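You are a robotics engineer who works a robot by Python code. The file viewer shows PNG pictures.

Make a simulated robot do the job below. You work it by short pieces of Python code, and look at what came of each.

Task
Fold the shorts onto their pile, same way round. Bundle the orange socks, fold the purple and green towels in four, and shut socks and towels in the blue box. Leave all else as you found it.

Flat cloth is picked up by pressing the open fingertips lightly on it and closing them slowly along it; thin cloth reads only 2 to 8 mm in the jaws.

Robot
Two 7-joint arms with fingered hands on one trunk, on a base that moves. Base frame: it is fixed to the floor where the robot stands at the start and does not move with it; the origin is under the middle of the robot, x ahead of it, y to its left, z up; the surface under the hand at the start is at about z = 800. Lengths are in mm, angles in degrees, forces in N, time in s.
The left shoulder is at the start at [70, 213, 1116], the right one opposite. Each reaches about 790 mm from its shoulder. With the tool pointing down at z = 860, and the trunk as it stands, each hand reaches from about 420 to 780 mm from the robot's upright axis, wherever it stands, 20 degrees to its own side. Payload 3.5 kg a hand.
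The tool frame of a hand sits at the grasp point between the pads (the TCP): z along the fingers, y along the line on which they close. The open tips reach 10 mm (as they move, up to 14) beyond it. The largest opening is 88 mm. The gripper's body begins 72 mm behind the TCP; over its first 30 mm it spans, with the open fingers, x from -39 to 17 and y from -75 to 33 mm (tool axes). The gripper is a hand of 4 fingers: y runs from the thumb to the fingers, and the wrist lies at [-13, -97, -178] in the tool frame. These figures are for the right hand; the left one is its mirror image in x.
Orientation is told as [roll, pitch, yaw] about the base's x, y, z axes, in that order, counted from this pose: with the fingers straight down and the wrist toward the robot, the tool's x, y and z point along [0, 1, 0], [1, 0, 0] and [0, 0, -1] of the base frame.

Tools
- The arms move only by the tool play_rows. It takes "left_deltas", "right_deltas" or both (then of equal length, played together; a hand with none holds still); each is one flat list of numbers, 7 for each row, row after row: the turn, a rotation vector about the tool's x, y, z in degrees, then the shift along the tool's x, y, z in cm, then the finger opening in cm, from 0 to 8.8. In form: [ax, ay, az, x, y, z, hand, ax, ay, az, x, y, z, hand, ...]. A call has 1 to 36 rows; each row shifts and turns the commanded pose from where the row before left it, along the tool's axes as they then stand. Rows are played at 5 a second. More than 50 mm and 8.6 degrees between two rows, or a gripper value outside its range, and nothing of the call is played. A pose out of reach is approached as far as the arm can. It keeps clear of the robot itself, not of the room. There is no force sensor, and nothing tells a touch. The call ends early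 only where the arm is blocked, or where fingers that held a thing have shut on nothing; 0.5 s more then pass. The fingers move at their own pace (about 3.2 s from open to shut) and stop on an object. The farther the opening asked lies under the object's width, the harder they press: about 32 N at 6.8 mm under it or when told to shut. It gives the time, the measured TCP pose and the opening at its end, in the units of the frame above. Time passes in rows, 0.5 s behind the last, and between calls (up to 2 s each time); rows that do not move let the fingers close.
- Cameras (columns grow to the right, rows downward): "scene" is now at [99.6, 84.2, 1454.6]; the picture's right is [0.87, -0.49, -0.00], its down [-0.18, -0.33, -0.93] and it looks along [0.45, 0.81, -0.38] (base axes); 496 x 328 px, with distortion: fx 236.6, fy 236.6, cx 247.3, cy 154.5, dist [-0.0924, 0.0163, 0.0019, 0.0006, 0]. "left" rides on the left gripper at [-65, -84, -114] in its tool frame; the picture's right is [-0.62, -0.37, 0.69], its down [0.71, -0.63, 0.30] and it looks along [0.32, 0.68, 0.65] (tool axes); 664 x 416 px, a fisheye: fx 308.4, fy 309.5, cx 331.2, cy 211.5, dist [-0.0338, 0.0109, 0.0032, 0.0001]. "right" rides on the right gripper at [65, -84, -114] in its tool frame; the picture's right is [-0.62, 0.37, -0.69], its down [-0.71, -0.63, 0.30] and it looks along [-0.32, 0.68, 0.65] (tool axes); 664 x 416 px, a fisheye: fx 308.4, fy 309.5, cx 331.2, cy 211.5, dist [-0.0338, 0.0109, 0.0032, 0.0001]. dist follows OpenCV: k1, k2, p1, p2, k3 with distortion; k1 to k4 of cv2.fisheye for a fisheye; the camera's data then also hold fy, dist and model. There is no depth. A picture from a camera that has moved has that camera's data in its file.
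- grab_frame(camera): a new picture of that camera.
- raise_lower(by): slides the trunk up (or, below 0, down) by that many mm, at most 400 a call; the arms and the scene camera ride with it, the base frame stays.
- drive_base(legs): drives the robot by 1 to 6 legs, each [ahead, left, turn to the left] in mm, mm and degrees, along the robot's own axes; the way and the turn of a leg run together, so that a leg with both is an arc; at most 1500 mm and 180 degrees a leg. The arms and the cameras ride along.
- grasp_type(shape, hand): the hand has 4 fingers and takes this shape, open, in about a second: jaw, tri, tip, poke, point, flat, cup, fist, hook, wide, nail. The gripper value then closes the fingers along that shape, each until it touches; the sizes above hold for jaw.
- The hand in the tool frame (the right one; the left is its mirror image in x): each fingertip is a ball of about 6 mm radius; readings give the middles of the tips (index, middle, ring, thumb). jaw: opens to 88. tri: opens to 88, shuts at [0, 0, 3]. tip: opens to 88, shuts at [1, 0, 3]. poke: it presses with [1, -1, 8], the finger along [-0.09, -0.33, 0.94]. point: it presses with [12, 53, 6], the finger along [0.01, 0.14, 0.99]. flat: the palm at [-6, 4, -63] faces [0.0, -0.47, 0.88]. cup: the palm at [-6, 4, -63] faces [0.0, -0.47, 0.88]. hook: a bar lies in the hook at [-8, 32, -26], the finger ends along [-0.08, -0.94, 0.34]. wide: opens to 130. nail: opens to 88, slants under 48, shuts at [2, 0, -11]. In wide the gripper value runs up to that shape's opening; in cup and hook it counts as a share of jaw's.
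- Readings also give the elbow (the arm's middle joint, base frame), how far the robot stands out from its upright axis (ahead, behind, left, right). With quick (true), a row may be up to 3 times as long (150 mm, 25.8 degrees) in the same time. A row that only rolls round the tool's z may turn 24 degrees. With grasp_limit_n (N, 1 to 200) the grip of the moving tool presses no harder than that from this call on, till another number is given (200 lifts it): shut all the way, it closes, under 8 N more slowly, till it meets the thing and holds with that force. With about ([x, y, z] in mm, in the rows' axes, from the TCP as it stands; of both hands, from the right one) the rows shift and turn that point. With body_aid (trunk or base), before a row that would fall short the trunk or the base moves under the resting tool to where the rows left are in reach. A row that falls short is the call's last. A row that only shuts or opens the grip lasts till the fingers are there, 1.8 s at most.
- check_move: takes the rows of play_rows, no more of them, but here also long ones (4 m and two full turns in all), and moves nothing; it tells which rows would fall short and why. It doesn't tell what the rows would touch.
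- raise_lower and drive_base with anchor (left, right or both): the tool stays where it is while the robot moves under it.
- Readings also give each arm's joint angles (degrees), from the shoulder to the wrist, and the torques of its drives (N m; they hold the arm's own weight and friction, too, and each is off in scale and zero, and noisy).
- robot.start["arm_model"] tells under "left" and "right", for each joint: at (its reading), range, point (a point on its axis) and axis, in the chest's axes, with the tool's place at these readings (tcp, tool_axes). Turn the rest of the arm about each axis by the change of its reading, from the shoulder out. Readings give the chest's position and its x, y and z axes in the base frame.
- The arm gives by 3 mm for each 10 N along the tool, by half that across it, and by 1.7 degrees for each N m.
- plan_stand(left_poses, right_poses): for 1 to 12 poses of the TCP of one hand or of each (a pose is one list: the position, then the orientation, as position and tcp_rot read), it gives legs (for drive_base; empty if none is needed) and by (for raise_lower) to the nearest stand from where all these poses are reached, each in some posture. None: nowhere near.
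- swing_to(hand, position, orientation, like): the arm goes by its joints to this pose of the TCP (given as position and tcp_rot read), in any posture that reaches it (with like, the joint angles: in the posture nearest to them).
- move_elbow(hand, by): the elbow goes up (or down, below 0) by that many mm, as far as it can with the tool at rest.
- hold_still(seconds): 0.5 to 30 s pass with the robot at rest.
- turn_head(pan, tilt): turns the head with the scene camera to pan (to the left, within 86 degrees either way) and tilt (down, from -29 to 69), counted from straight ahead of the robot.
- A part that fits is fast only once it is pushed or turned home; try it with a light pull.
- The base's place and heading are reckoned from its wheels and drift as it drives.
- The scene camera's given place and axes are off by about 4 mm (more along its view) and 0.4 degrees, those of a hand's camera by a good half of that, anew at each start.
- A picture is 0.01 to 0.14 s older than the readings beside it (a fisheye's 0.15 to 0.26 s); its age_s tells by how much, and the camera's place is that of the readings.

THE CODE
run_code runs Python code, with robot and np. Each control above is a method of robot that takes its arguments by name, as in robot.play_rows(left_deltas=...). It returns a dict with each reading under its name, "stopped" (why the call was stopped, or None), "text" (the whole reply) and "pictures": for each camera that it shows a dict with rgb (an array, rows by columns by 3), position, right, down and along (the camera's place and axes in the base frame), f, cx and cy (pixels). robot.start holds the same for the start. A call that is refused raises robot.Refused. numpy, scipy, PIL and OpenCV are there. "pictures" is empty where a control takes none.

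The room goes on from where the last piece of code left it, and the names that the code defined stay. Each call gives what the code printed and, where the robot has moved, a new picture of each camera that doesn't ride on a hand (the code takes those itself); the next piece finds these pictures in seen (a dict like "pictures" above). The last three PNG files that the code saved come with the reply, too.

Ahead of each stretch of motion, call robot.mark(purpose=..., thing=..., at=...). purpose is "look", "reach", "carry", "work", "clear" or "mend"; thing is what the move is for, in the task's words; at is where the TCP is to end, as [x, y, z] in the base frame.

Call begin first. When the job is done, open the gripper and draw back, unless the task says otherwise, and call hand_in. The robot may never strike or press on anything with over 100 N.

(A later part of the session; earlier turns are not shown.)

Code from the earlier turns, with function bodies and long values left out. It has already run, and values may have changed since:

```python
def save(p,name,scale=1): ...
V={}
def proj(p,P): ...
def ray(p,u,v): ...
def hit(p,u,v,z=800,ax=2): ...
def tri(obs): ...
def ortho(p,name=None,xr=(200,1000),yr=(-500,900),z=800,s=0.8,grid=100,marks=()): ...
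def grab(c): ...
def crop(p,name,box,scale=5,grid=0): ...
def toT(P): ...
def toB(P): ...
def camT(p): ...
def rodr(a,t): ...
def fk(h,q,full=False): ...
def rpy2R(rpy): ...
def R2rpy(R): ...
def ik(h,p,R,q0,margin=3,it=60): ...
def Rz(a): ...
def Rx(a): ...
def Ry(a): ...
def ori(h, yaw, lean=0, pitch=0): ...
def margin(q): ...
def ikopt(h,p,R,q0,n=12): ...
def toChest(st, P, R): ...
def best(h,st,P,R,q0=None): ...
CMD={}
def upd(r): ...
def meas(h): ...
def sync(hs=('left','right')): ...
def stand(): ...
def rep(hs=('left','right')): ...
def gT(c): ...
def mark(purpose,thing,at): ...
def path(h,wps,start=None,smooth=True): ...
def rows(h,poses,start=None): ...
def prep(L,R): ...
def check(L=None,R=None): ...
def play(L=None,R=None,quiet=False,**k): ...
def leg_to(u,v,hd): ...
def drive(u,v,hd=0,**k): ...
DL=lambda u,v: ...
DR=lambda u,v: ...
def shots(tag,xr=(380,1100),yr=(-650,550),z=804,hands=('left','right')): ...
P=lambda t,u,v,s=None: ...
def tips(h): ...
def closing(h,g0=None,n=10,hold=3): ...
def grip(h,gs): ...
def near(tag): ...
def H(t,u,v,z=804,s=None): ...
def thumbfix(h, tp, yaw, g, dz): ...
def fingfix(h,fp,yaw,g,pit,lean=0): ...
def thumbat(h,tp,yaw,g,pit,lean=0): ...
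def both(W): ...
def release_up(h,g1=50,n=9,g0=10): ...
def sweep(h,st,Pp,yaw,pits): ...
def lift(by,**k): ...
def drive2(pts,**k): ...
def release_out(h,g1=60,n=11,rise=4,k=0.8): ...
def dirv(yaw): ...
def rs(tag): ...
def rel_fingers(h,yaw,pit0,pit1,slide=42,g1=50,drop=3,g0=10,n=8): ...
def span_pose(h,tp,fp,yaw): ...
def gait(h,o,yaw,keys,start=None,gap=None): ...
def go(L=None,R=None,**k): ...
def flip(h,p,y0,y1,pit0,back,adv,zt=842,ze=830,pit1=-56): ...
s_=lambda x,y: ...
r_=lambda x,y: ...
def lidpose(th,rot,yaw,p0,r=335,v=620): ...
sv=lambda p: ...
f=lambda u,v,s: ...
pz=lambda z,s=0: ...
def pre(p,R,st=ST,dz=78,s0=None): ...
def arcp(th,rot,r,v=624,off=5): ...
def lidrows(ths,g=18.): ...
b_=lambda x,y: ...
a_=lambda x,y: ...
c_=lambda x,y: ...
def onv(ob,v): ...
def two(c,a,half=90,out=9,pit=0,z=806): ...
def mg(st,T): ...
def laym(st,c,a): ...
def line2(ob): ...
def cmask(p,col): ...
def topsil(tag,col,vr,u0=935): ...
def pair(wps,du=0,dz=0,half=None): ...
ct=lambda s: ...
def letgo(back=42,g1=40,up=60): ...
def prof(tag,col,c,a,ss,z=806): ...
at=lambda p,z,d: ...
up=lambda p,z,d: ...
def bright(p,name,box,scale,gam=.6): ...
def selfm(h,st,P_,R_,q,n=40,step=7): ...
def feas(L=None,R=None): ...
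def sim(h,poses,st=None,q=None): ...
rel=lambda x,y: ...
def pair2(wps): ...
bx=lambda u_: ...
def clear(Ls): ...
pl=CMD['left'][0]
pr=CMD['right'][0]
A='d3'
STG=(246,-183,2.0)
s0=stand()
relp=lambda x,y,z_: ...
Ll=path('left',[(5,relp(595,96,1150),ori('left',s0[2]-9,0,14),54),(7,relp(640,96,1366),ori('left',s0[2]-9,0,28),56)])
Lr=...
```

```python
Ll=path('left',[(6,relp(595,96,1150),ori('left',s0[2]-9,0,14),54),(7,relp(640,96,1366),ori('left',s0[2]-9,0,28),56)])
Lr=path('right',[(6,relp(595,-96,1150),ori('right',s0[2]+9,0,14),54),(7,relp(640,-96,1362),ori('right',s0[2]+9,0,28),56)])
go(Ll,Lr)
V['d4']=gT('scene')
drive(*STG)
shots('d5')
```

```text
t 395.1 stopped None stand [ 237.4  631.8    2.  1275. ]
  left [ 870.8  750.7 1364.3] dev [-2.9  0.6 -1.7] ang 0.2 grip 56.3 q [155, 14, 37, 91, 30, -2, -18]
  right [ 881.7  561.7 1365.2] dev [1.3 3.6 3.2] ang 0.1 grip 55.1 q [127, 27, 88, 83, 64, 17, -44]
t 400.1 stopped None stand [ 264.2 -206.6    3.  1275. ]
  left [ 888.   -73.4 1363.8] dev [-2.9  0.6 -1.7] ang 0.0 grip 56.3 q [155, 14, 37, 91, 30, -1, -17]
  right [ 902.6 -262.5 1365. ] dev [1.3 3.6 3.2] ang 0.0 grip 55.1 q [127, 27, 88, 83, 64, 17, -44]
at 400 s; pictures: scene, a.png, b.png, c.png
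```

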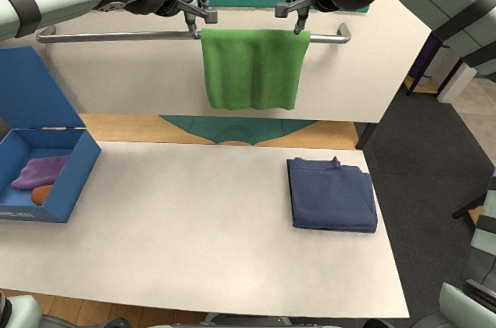

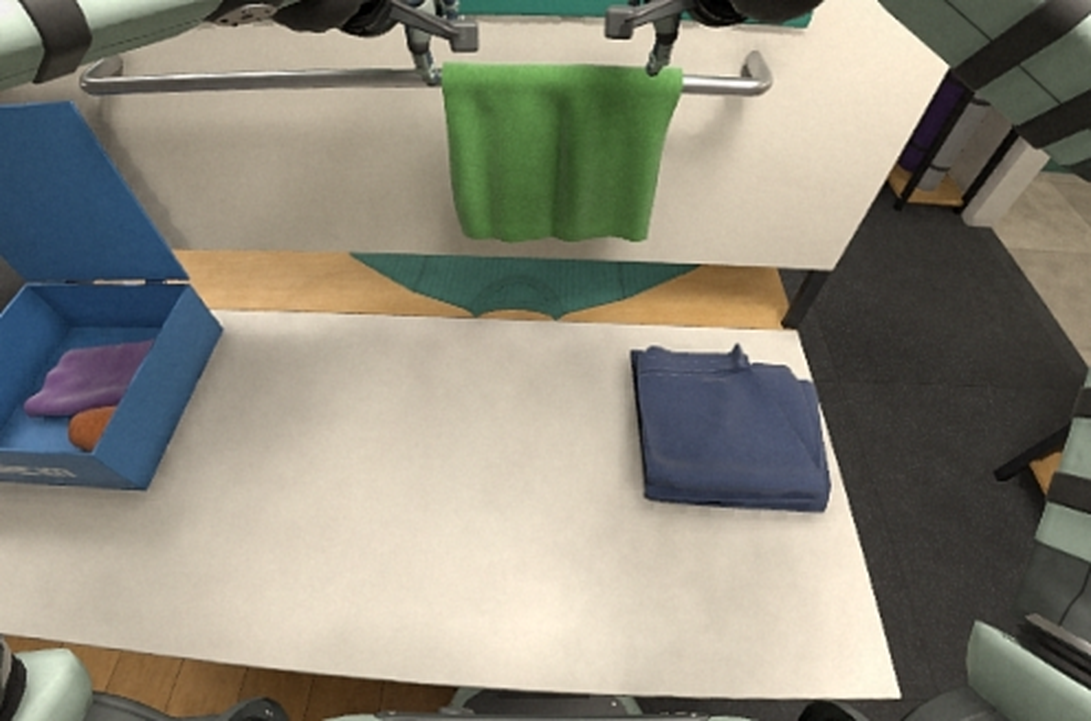

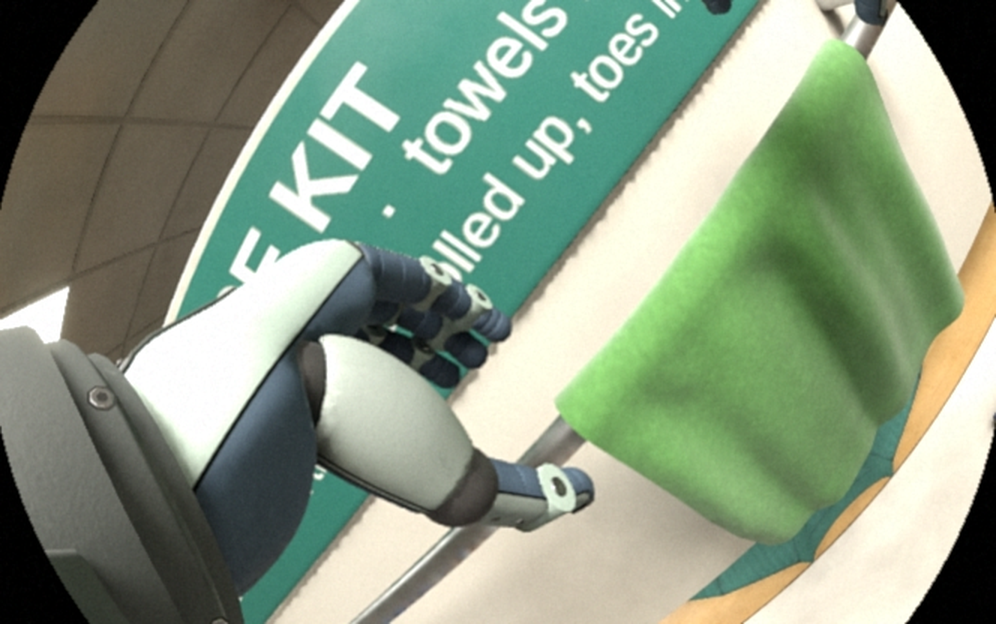

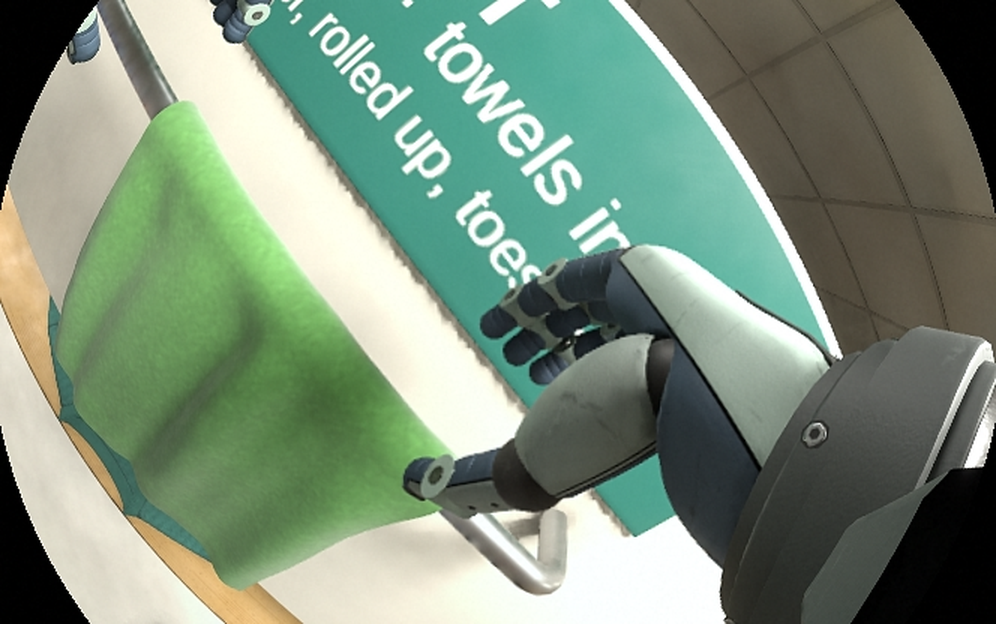

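```python
A='d5'
def railu(tag,col,vr,z0,u0=945):
    n,b,o_=topsil(tag,col,vr,u0); return (b-15-n[1]*z0)/n[0],o_
print('purple ref',railu('b5l','purple',(200,275),1300,935)[0],railu('b5r','purple',(60,140),1298,935)[0])
def gmask(p):
    r_,g_,b_2=[p['rgb'][...,i].astype(float) for i in range(3)]; return (g_>r_*1.1)&(g_>b_2*1.35)&(r_>b_2*.98)
_cm=cmask
def cmask(p,col): return gmask(p) if col=='green' else _cm(p,col)
print(railu('d5l','green',(-160,-85),1300),railu('d5r','green',(-290,-215),1298))
for z_ in (1300,): print('edges L',H(A+'l',570,425,z_),H(A+'r',165,112,z_),H(A,443,78,1304),' R',H(A+'l',857,50,z_),H(A,682,84,1304))
print(tri([P(A+'l',570,425),P(A+'r',165,112)]),tri([P(A+'l',556,402),P(A+'r',190,101)]))
bright(V['c4l'],'a.png',(10,0,160,125),6,.8); bright(V['c7r'],'b.png',(395,0,570,90),6,.8); bright(V['c7l'],'c.png',(60,0,250,90),5,.8)
```

```text
purple ref 937.0068911863781 936.3391785519254
(np.float64(956.9362869462491), array([1325. , 1324.2, 1323.8, 1323.2, 1323.5, 1323.2, 1322.8, 1322.8,
       1323. , 1323.5])) (np.float64(949.2580967617849), array([1285.8, 1318.5, 1318. , 1317.8, 1317.5, 1318. , 1318.5, 1318. ,
       1318.2, 1318. ]))
edges L [ 958.   -50.8 1300. ] [ 944.9  -52.4 1300. ] [ 959.2  -55.2 1304. ]  R [ 960.7 -337.4 1300. ] [ 960.  -318.7 1304. ]
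(array([ 941.8,  -56.5, 1306.1]), [3.3, 3.3]) (array([ 950.8,  -59.5, 1317. ]), [2.5, 2.5])
at 400 s; pictures: a.png, b.png, c.png
```

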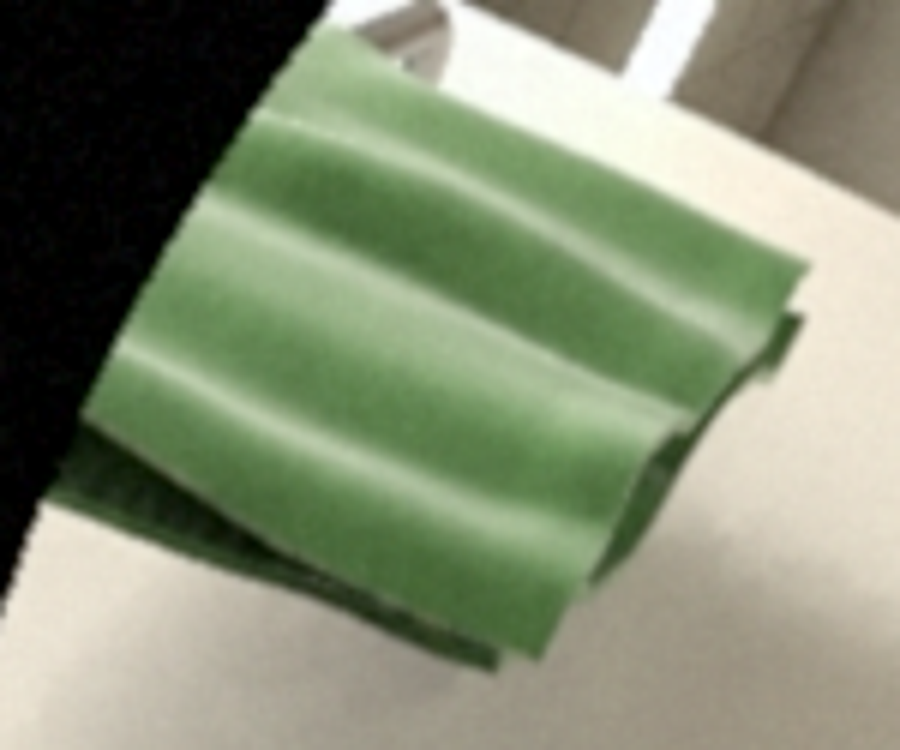

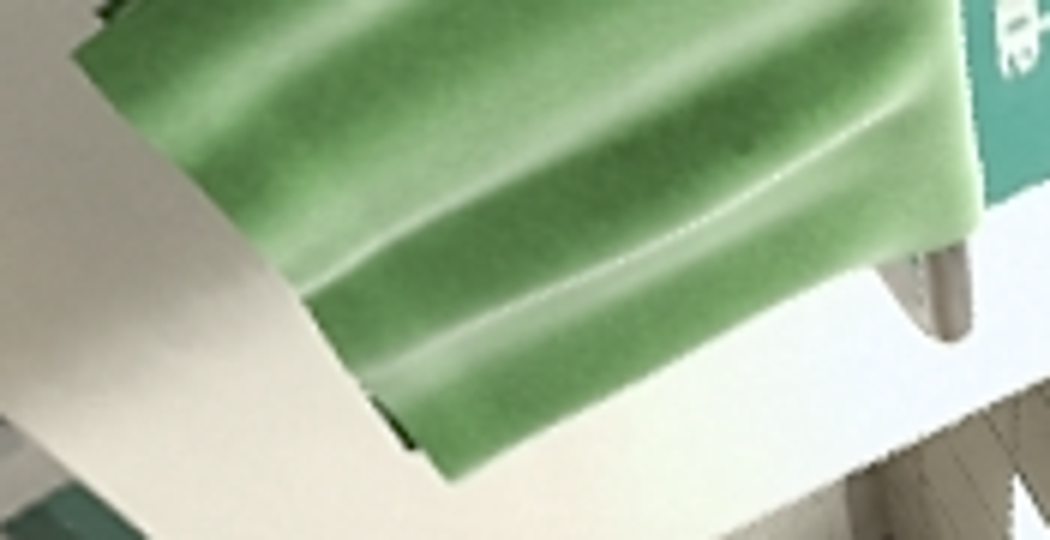

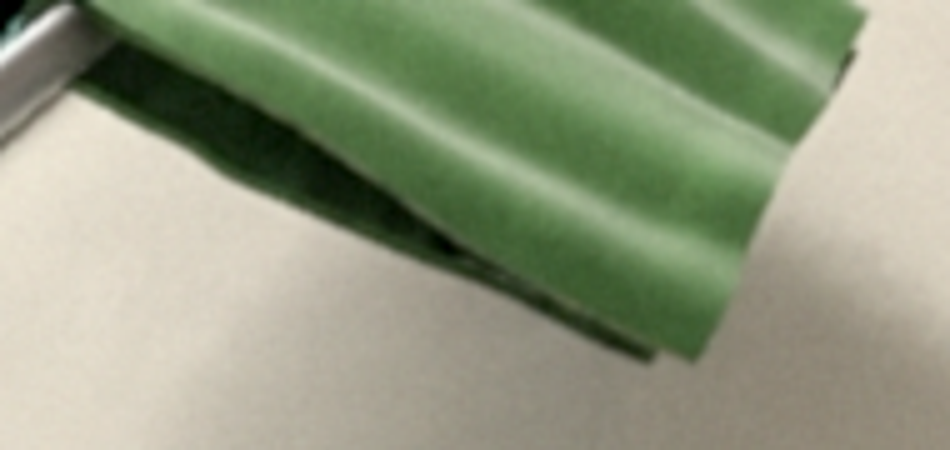

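```python
mark('reach','green towel',[950,-88,1307])
RL=ori('left',1.5-9,0,26); RR=ori('right',1.5+9,0,16)
go(path('left',[(4,[938,-89,1343],RL,56)]),path('right',[(4,[936,-289,1338],RR,56)]))
shots('d6')
for s,vr in (('l',(-160,-100)),('r',(-275,-215))):
    Ls=[topsil(t_+s,'green',vr,945) for t_ in ('d5','d6')]; print(s,[np.median(l[2]) for l in Ls],[np.round(l[0],2) for l in Ls])
    print('  centre',np.linalg.solve([l[0] for l in Ls],[l[1]-15 for l in Ls]),'z=1300:',[(l[1]-15-l[0][1]*1300)/l[0][0] for l in Ls])
```

```text
t 401.5 stopped None stand [ 264.1 -206.6    3.  1274.9]
  left [ 933.9  -90.1 1341.7] dev [-4.1 -1.1 -1.3] ang 0.2 grip 56.3 q [146, 9, 36, 78, 26, -6, -20]
  right [ 936.9 -286.3 1342.2] dev [0.9 2.7 4.2] ang 0.2 grip 55.1 q [126, 18, 83, 59, 67, 3, -55]
l [np.float64(1323.35), np.float64(1322.2)] [array([0.5, 0.9]), array([0.5, 0.9])]
  centre [ 917.1 1321.3] z=1300: [np.float64(956.9362869462491), np.float64(953.2340840958254)]
r [np.float64(1318.1), np.float64(1321.0)] [array([0.5, 0.9]), array([0.6, 0.8])]
  centre [ 948.9 1298.3] z=1300: [np.float64(946.1224330989206), np.float64(946.9019150467944)]
at 401 s; pictures: scene, a.png, b.png, c.png
```

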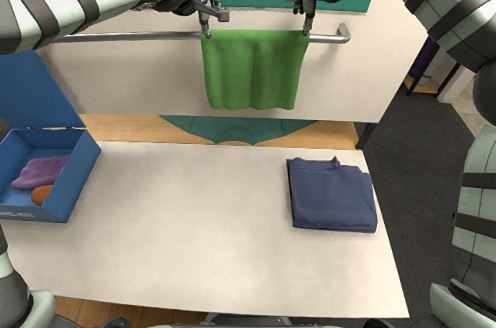

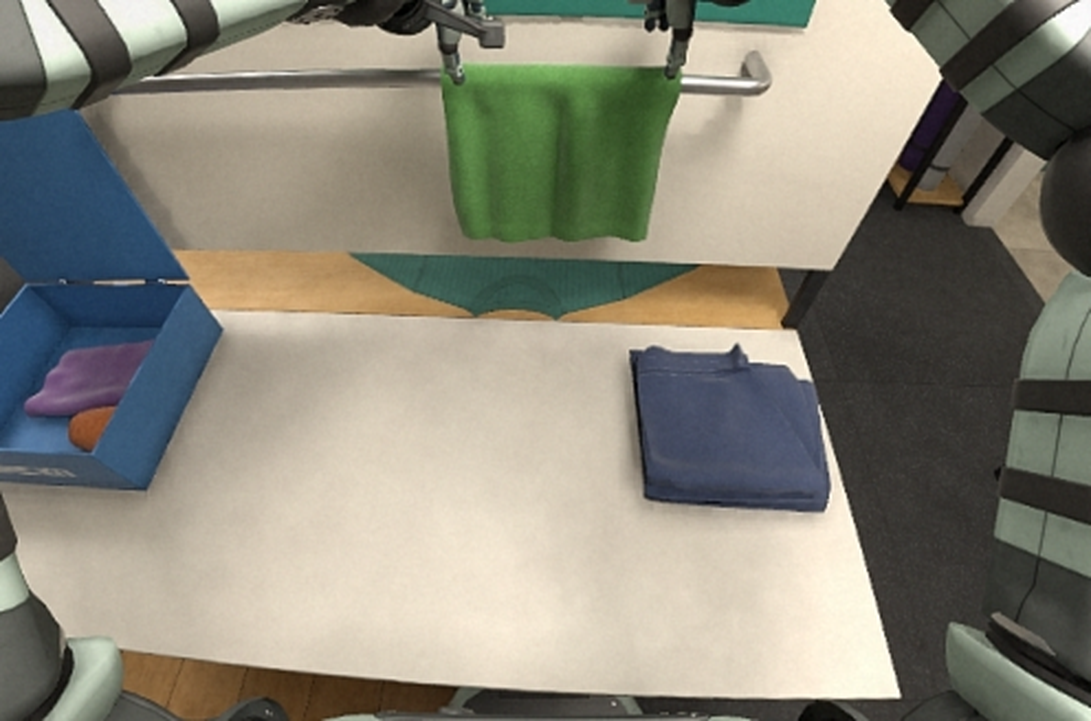

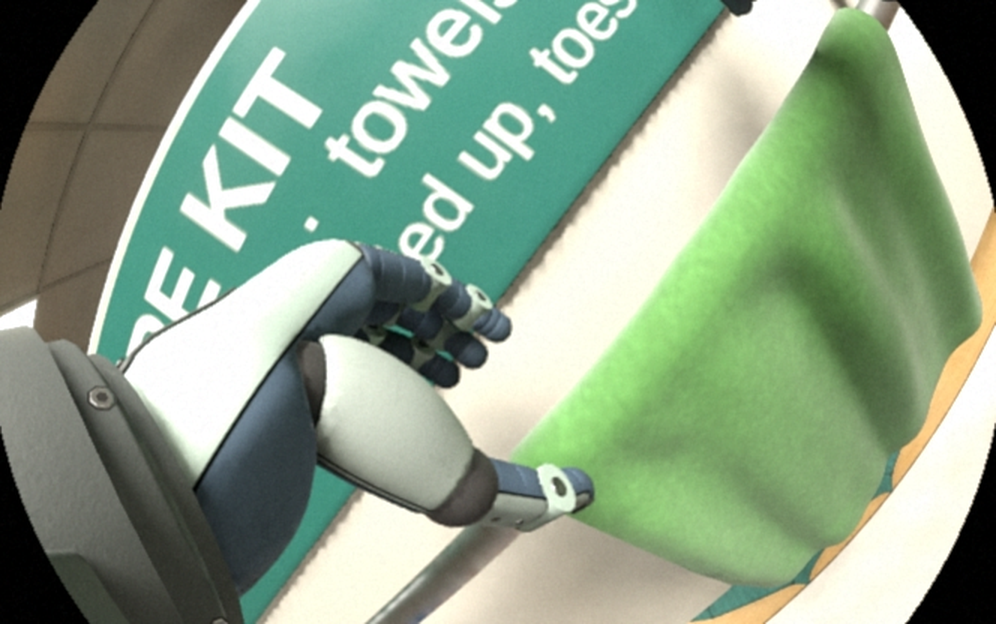

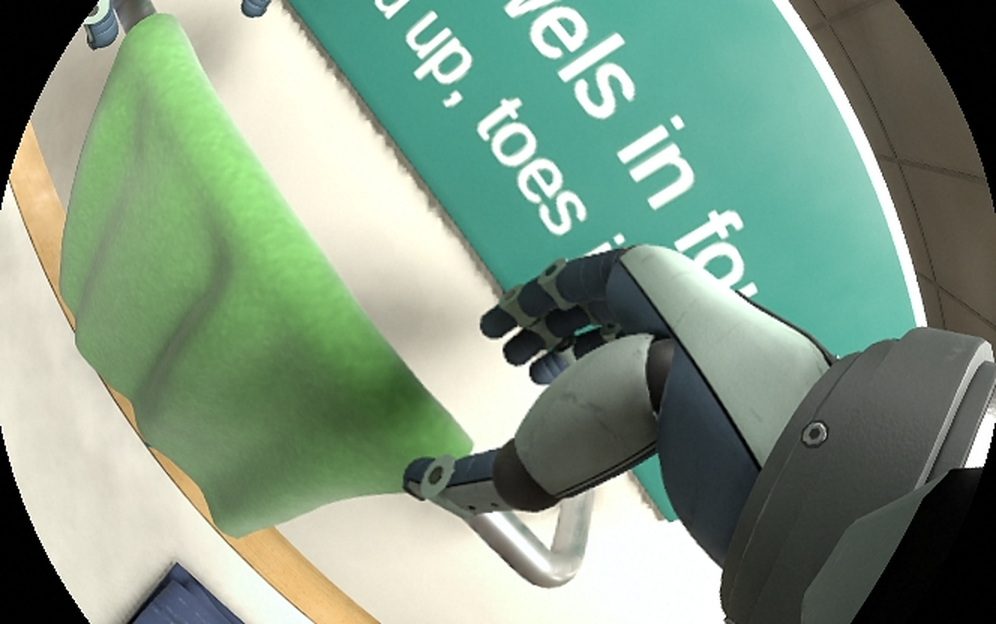

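```python
print('right edge',H('d6r',472,443,1310),'left edge',H('d5l',556,402,1314))
dl=meas('left')[0]-CMD['left'][0]; dr=meas('right')[0]-CMD['right'][0]
pL=np.array([947.5,-88,1306])-dl*[.7,1,1]; pR=np.array([947.5,-284,1301.5])-dr*[.5,1,.8]
go(path('left',[(4,pL,RL,52),(1,None,None,44),(1,None,None,38),(1,None,None,32),(1,None,None,26),(3,None,None,0)]),path('right',[(4,pR,RR,52),(1,None,None,44),(1,None,None,38),(1,None,None,32),(1,None,None,26),(3,None,None,0)]),grasp_limit_n=8)
near('d7'); print(np.round(tips('left')),np.round(tips('right')))
```

```text
right edge [ 961.6 -310.7 1310. ] left edge [ 961.6  -56.  1314. ]
t 405.7 stopped None stand [ 264.1 -206.6    3.  1274.9]
  left [ 947.5  -87.1 1306.5] dev [-2.9 -0.2 -0.8] ang 0.1 grip 27.5 q [142, 9, 35, 78, 24, -2, -21]
  right [ 948.5 -284.1 1302.1] dev [1.5 2.6 4. ] ang 0.1 grip 23.4 q [122, 20, 81, 63, 63, 6, -53]
[[ 966.  -95. 1313.]
 [ 967.  -80. 1313.]
 [ 965.  -67. 1313.]
 [ 933.  -85. 1296.]] [[ 966. -276. 1304.]
 [ 967. -290. 1304.]
 [ 967. -304. 1306.]
 [ 932. -286. 1295.]]
at 407 s; pictures: scene, a.png, b.png
```

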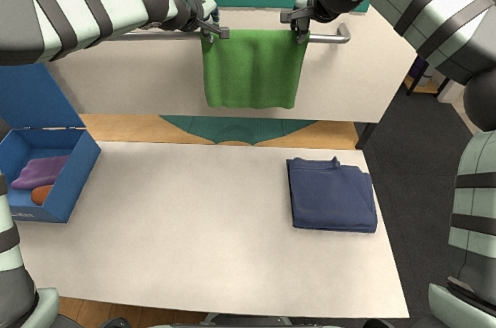

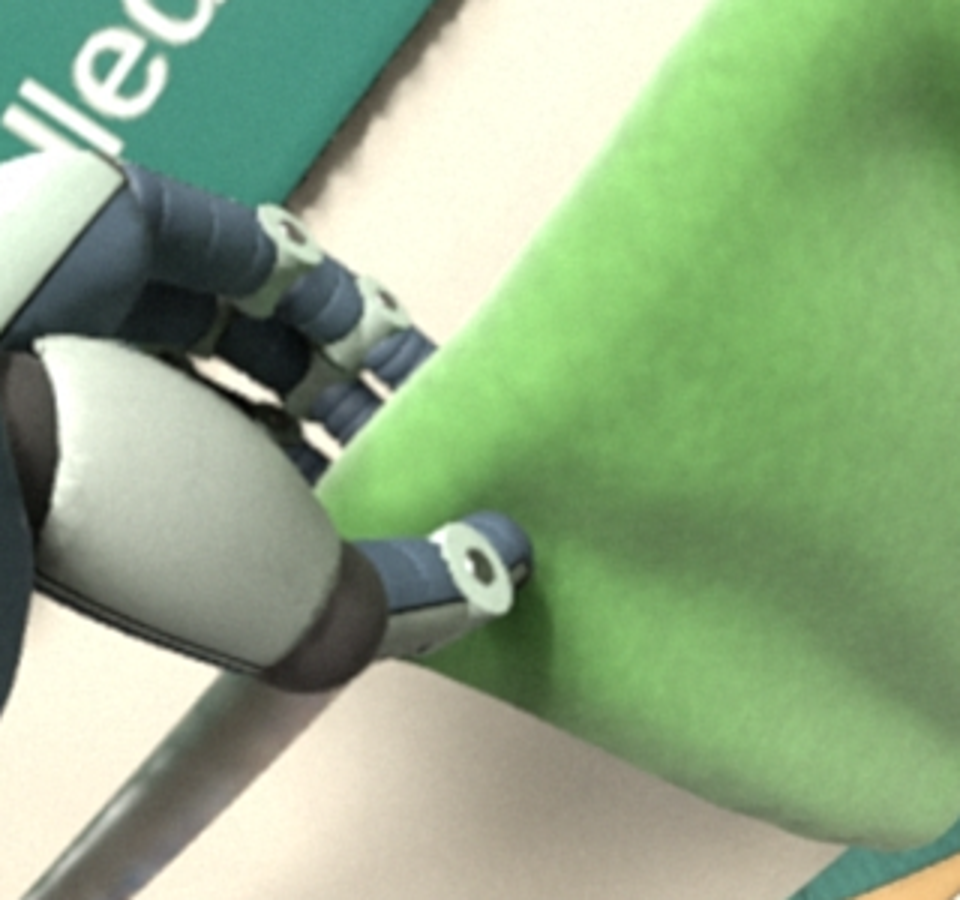

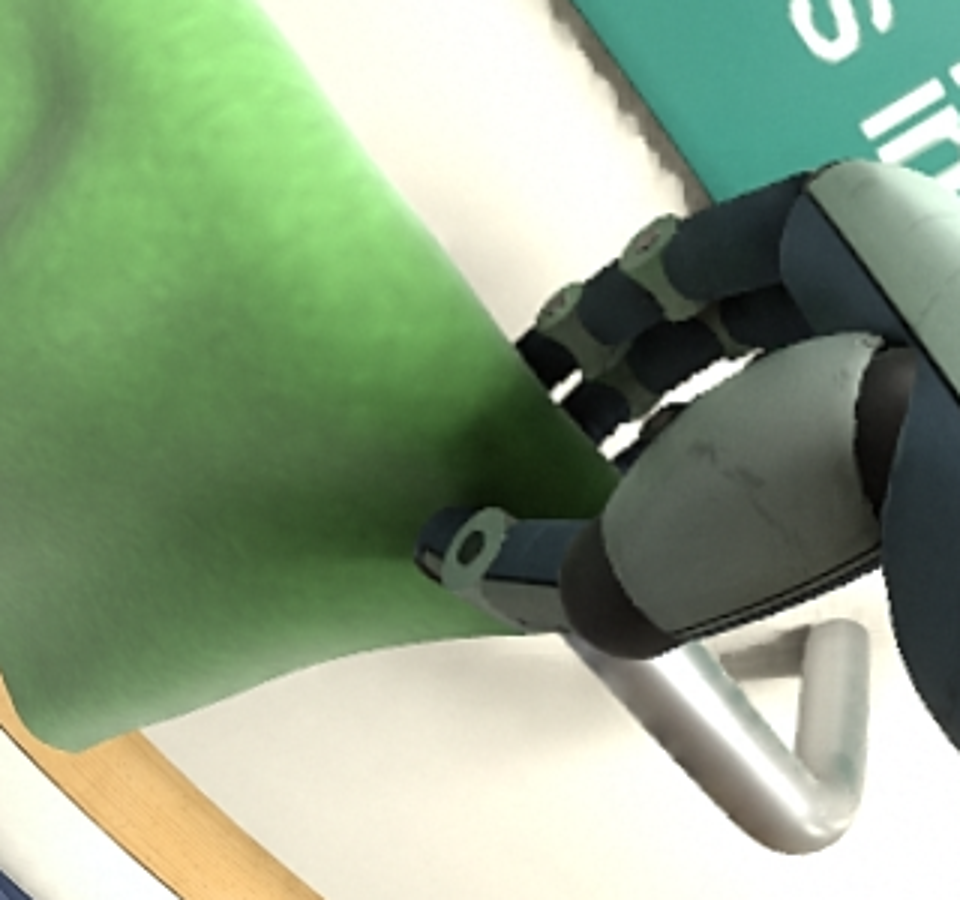

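```python
mark('carry','green towel',[860,-186,1545])
pL=CMD['left'][0]; pR=CMD['right'][0]
Ll=[(pL+np.array([-.38,0,.925])*d_,RL,0.) for d_ in np.linspace(3,28,13)]; Lr=[(pR+np.array([-.25,0,.97])*d_,RR,0.) for d_ in np.linspace(2.5,26,13)]
go(Ll,Lr)
near('d8'); print(np.round(tips('left')),np.round(tips('right')))
```

```text
t 410.5 stopped None stand [ 264.1 -206.6    3.  1274.9]
  left [ 936.1  -86.8 1332. ] dev [-3.6  0.1 -1.2] ang 0.2 grip 11.2 q [145, 10, 36, 79, 25, -4, -20]
  right [ 942.4 -285.  1327.4] dev [1.9 1.7 4. ] ang 0.1 grip 9.5 q [125, 19, 81, 60, 65, 3, -53]
[[ 946.  -93. 1333.]
 [ 948.  -78. 1334.]
 [ 945.  -65. 1334.]
 [ 930.  -86. 1328.]] [[ 951. -278. 1327.]
 [ 954. -292. 1328.]
 [ 952. -306. 1327.]
 [ 936. -285. 1324.]]
at 411 s; pictures: scene, a.png, b.png
```

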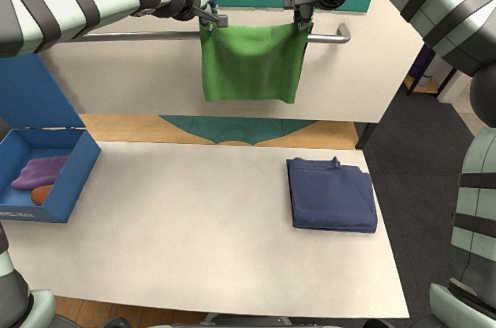

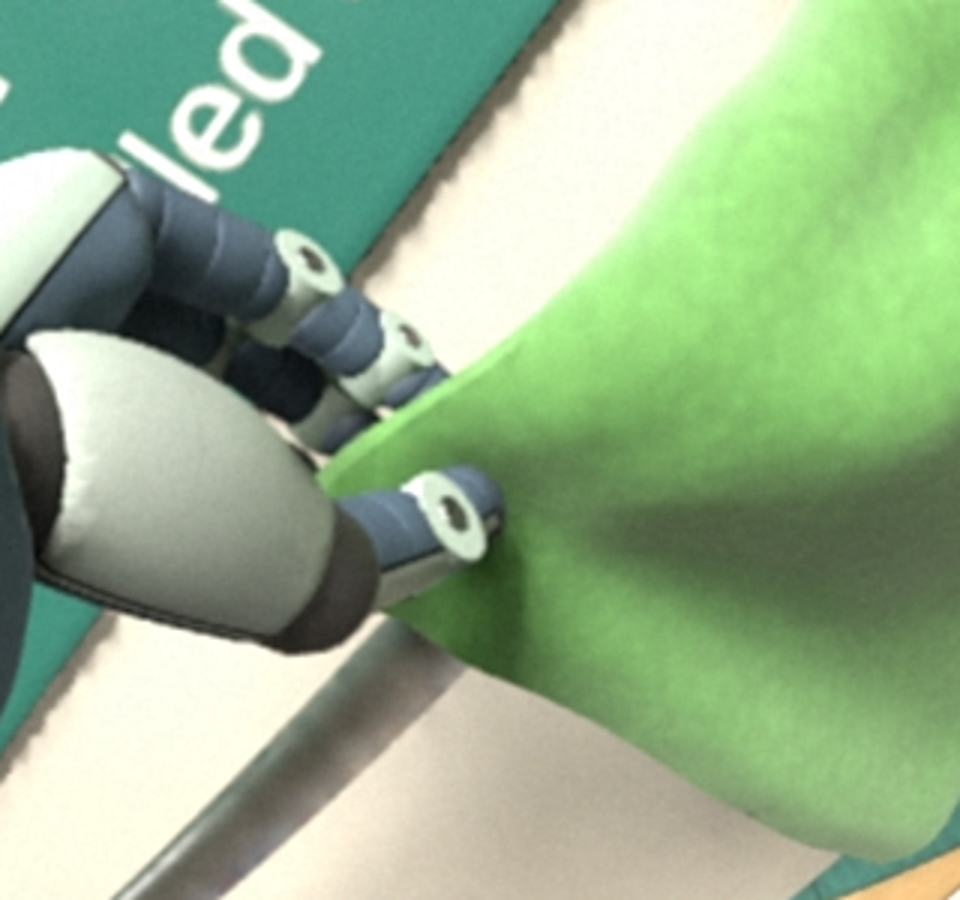

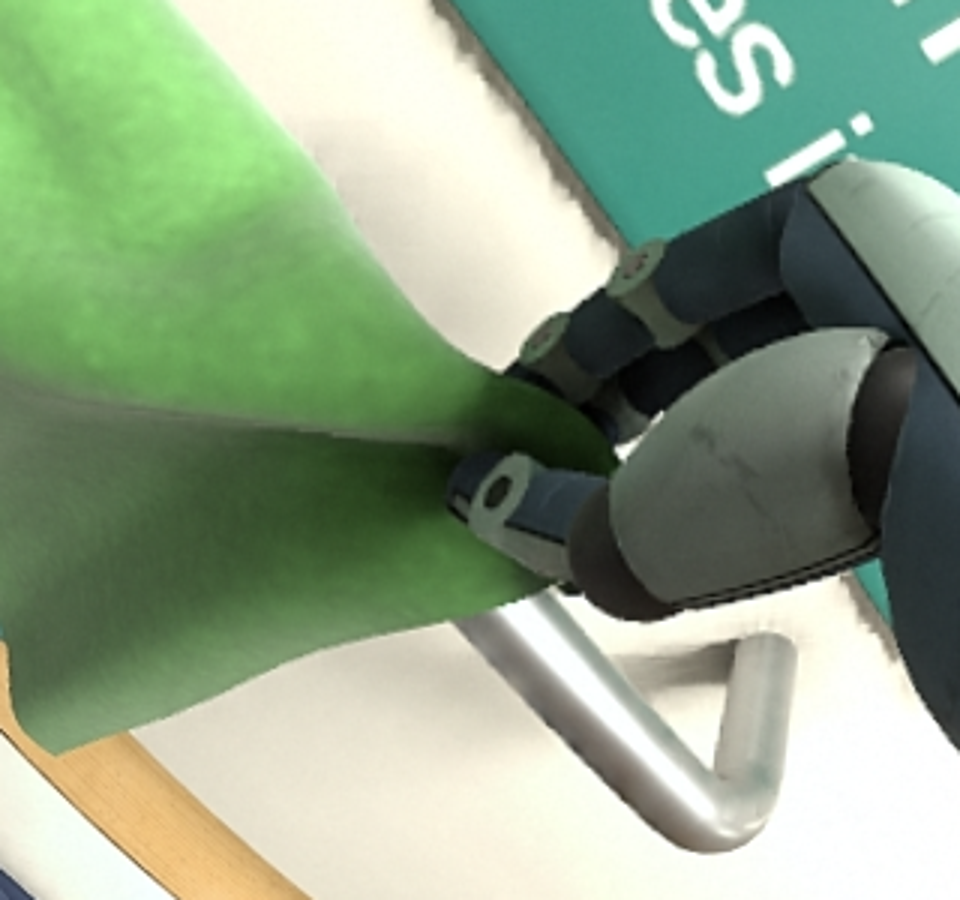

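```python
OFF={'left':np.array([2.,0,2.]),'right':np.array([0,-2,-3.])}
Ll,Lr=pair([(3,(937,-186),1.8,1380,23,102),(4,(927,-186),1.8,1480,28,104),(3,(900,-186),1.8,1545,32,104.5),(3,(828,-187),1.8,1555,33,105)])
go(Ll,Lr)
shots('d9')
```

```text
t 413.7 stopped None stand [ 264.1 -206.6    3.  1274.7]
  left [ 822.8  -82.3 1555.8] dev [-3.9 -0.2 -1.2] ang 0.3 grip 11.2 q [170, 10, 39, 72, 35, -26, -23]
  right [ 832.5 -292.9 1555.5] dev [1.3 1.1 3.5] ang 0.1 grip 7.9 q [148, 20, 90, 60, 76, 2, -54]
at 416 s; pictures: scene, a.png, b.png, c.png
```

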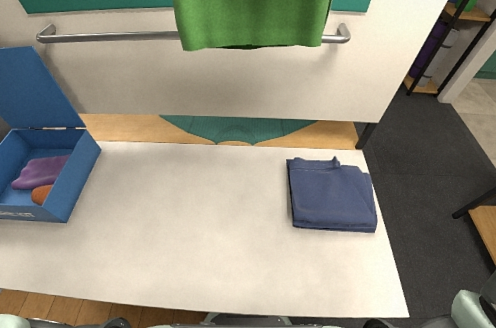

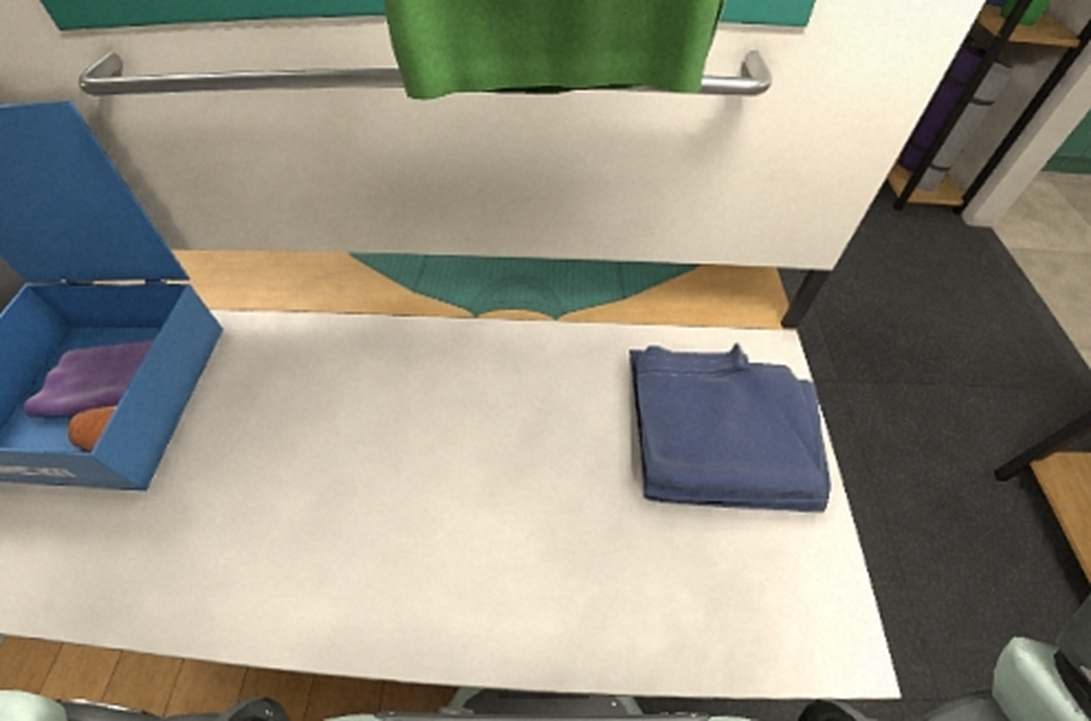

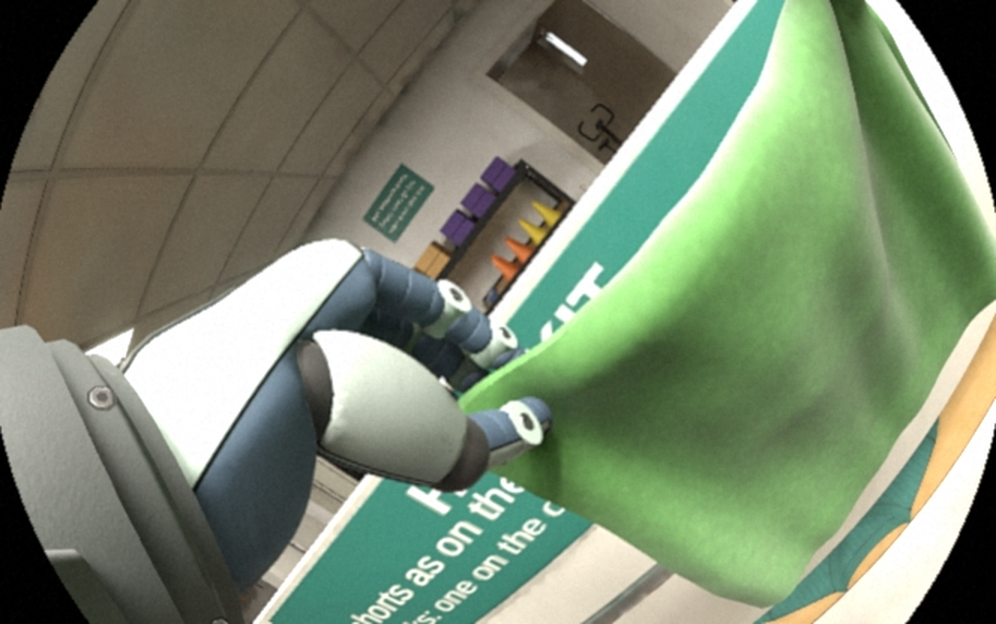

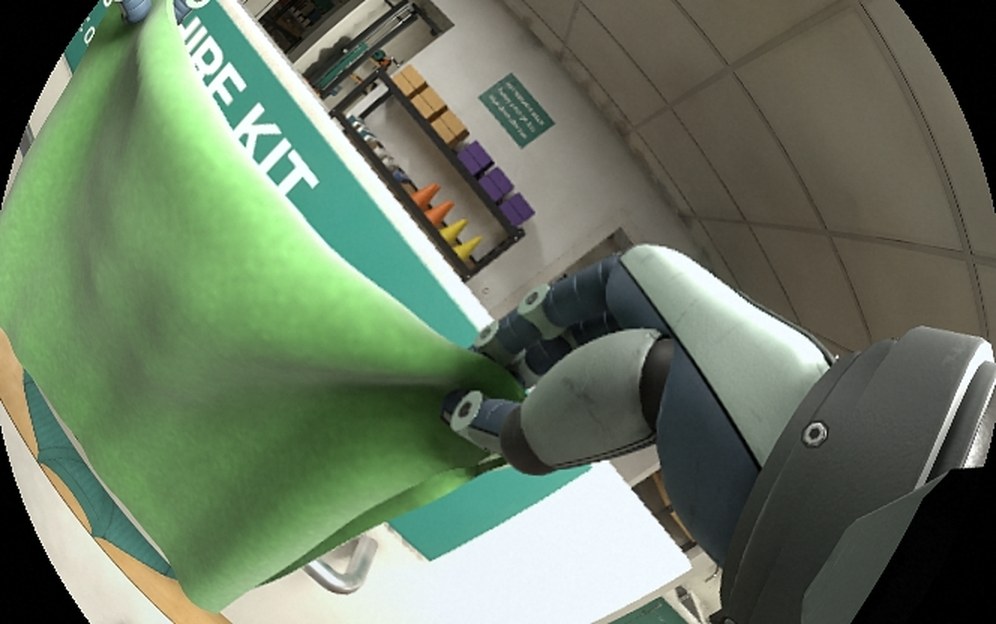

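```python
AL=-30; CT=np.array([675,0,0.])
mark('work','green towel',[*ct(-125),815])
drive(108,140,-10)
cm=(CMD['left'][0]+CMD['right'][0])/2; print(cm)
Ll,Lr=pair([(6,(cm[:2]+ct(125))/2,-18,1380,30,106),(8,ct(125),AL,1100,25,106.5)])
lay=[(3,ct(118),AL,1035,25,107),(2,ct(90),AL,992,27,107),(4,ct(5),AL,915,31,107),(4,ct(-80),AL,845,35,107),(3,ct(-116),AL,818,36,107)]
print(feas(*pair([(6,(cm[:2]+ct(125))/2,-18,1380,30,106),(8,ct(125),AL,1100,25,106.5)]+lay)))
go(Ll,Lr)
shots('e0')
```

```text
t 419.7 stopped None stand [ 105.2  147.5  -10.3 1274.7]
  left [ 679.1  138.5 1556.2] dev [-3.9 -0.2 -1.2] ang 0.0 grip 11.2 q [170, 10, 40, 72, 35, -26, -23]
  right [ 639.8  -68.2 1556.5] dev [1.3 1.1 3.5] ang 0.0 grip 7.9 q [148, 20, 90, 60, 76, 2, -54]
[ 660.7   34.7 1555.2]
ok
t 424.6 stopped None stand [ 105.3  147.4  -10.3 1275.2]
  left [ 835.7   27.6 1100.2] dev [-2.8 -2.1 -1.8] ang 0.4 grip 10.1 q [110, 3, 30, 59, -2, 2, -35]
  right [ 732.9 -156.7 1099.8] dev [2.9 0.1 2.8] ang 0.1 grip 7.6 q [105, 32, 67, 91, 48, 44, -30]
at 425 s; pictures: scene, a.png, b.png, c.png
```

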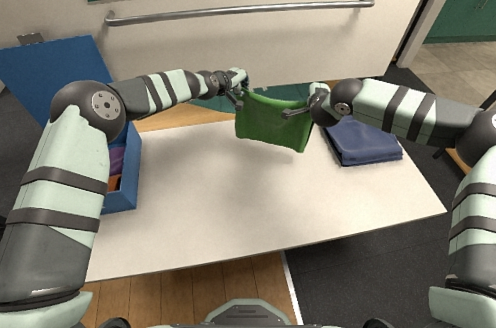

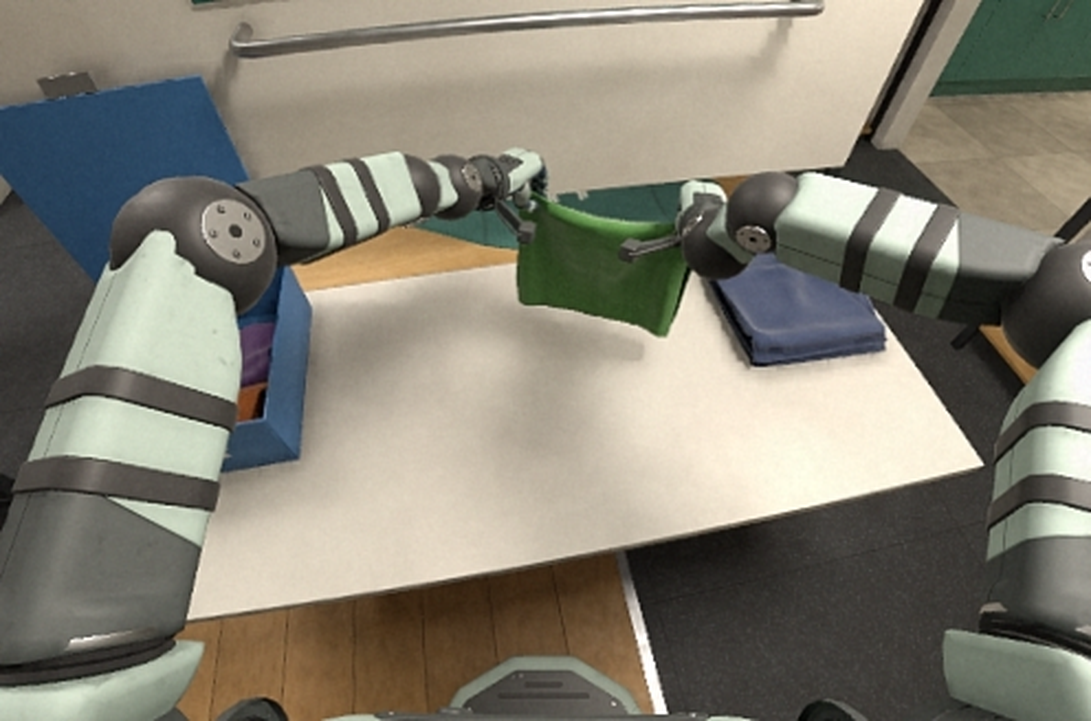

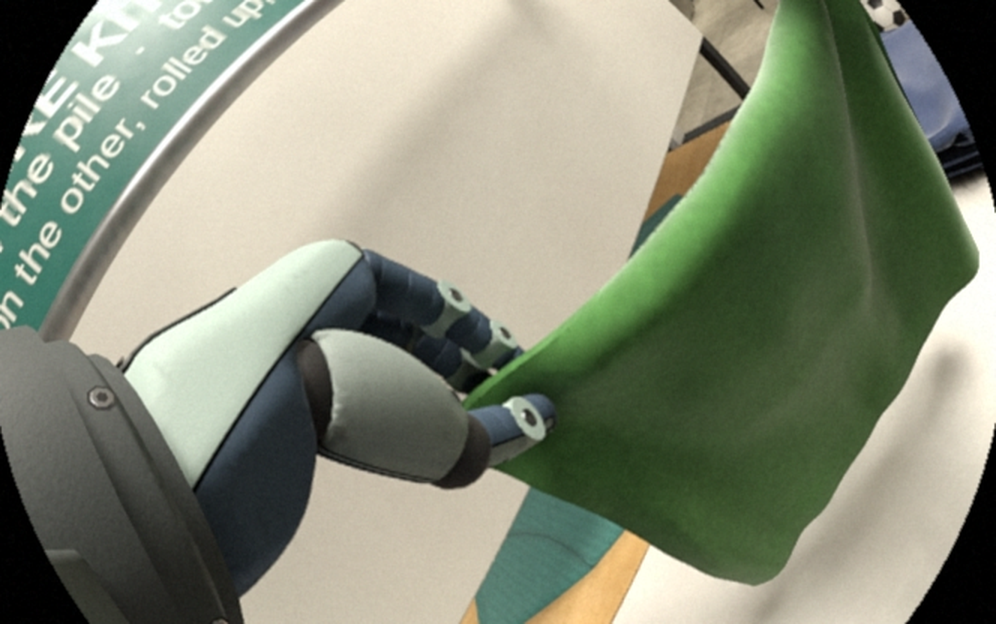

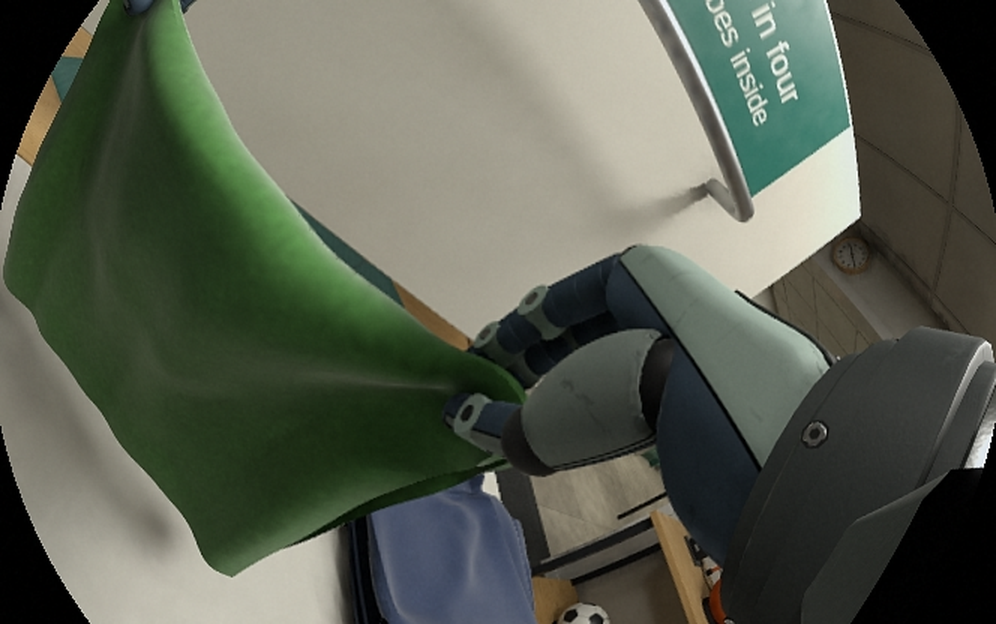

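```python
lay=[(3,ct(118),AL,1035,25,109),(2,ct(90),AL,992,27,109.5),(4,ct(5),AL,915,31,109.5),(4,ct(-80),AL,845,35,109.5),(3,ct(-116),AL,819,36,109.5)]
Ll,Lr=pair(lay); go(Ll,Lr)
shots('e1')
```

```text
t 429.8 stopped None stand [ 105.3  147.4  -10.3 1275. ]
  left [628.6 151.1 819.3] dev [-2.7 -1.7 -1.7] ang 0.1 grip 10.1 q [71, 12, 7, 77, -68, 47, -80]
  right [523.  -38.4 818.7] dev [3.2 0.4 2.7] ang 0.4 grip 7.6 q [68, 10, 37, 97, 15, 101, -18]
at 430 s; pictures: scene, a.png, b.png, c.png
```

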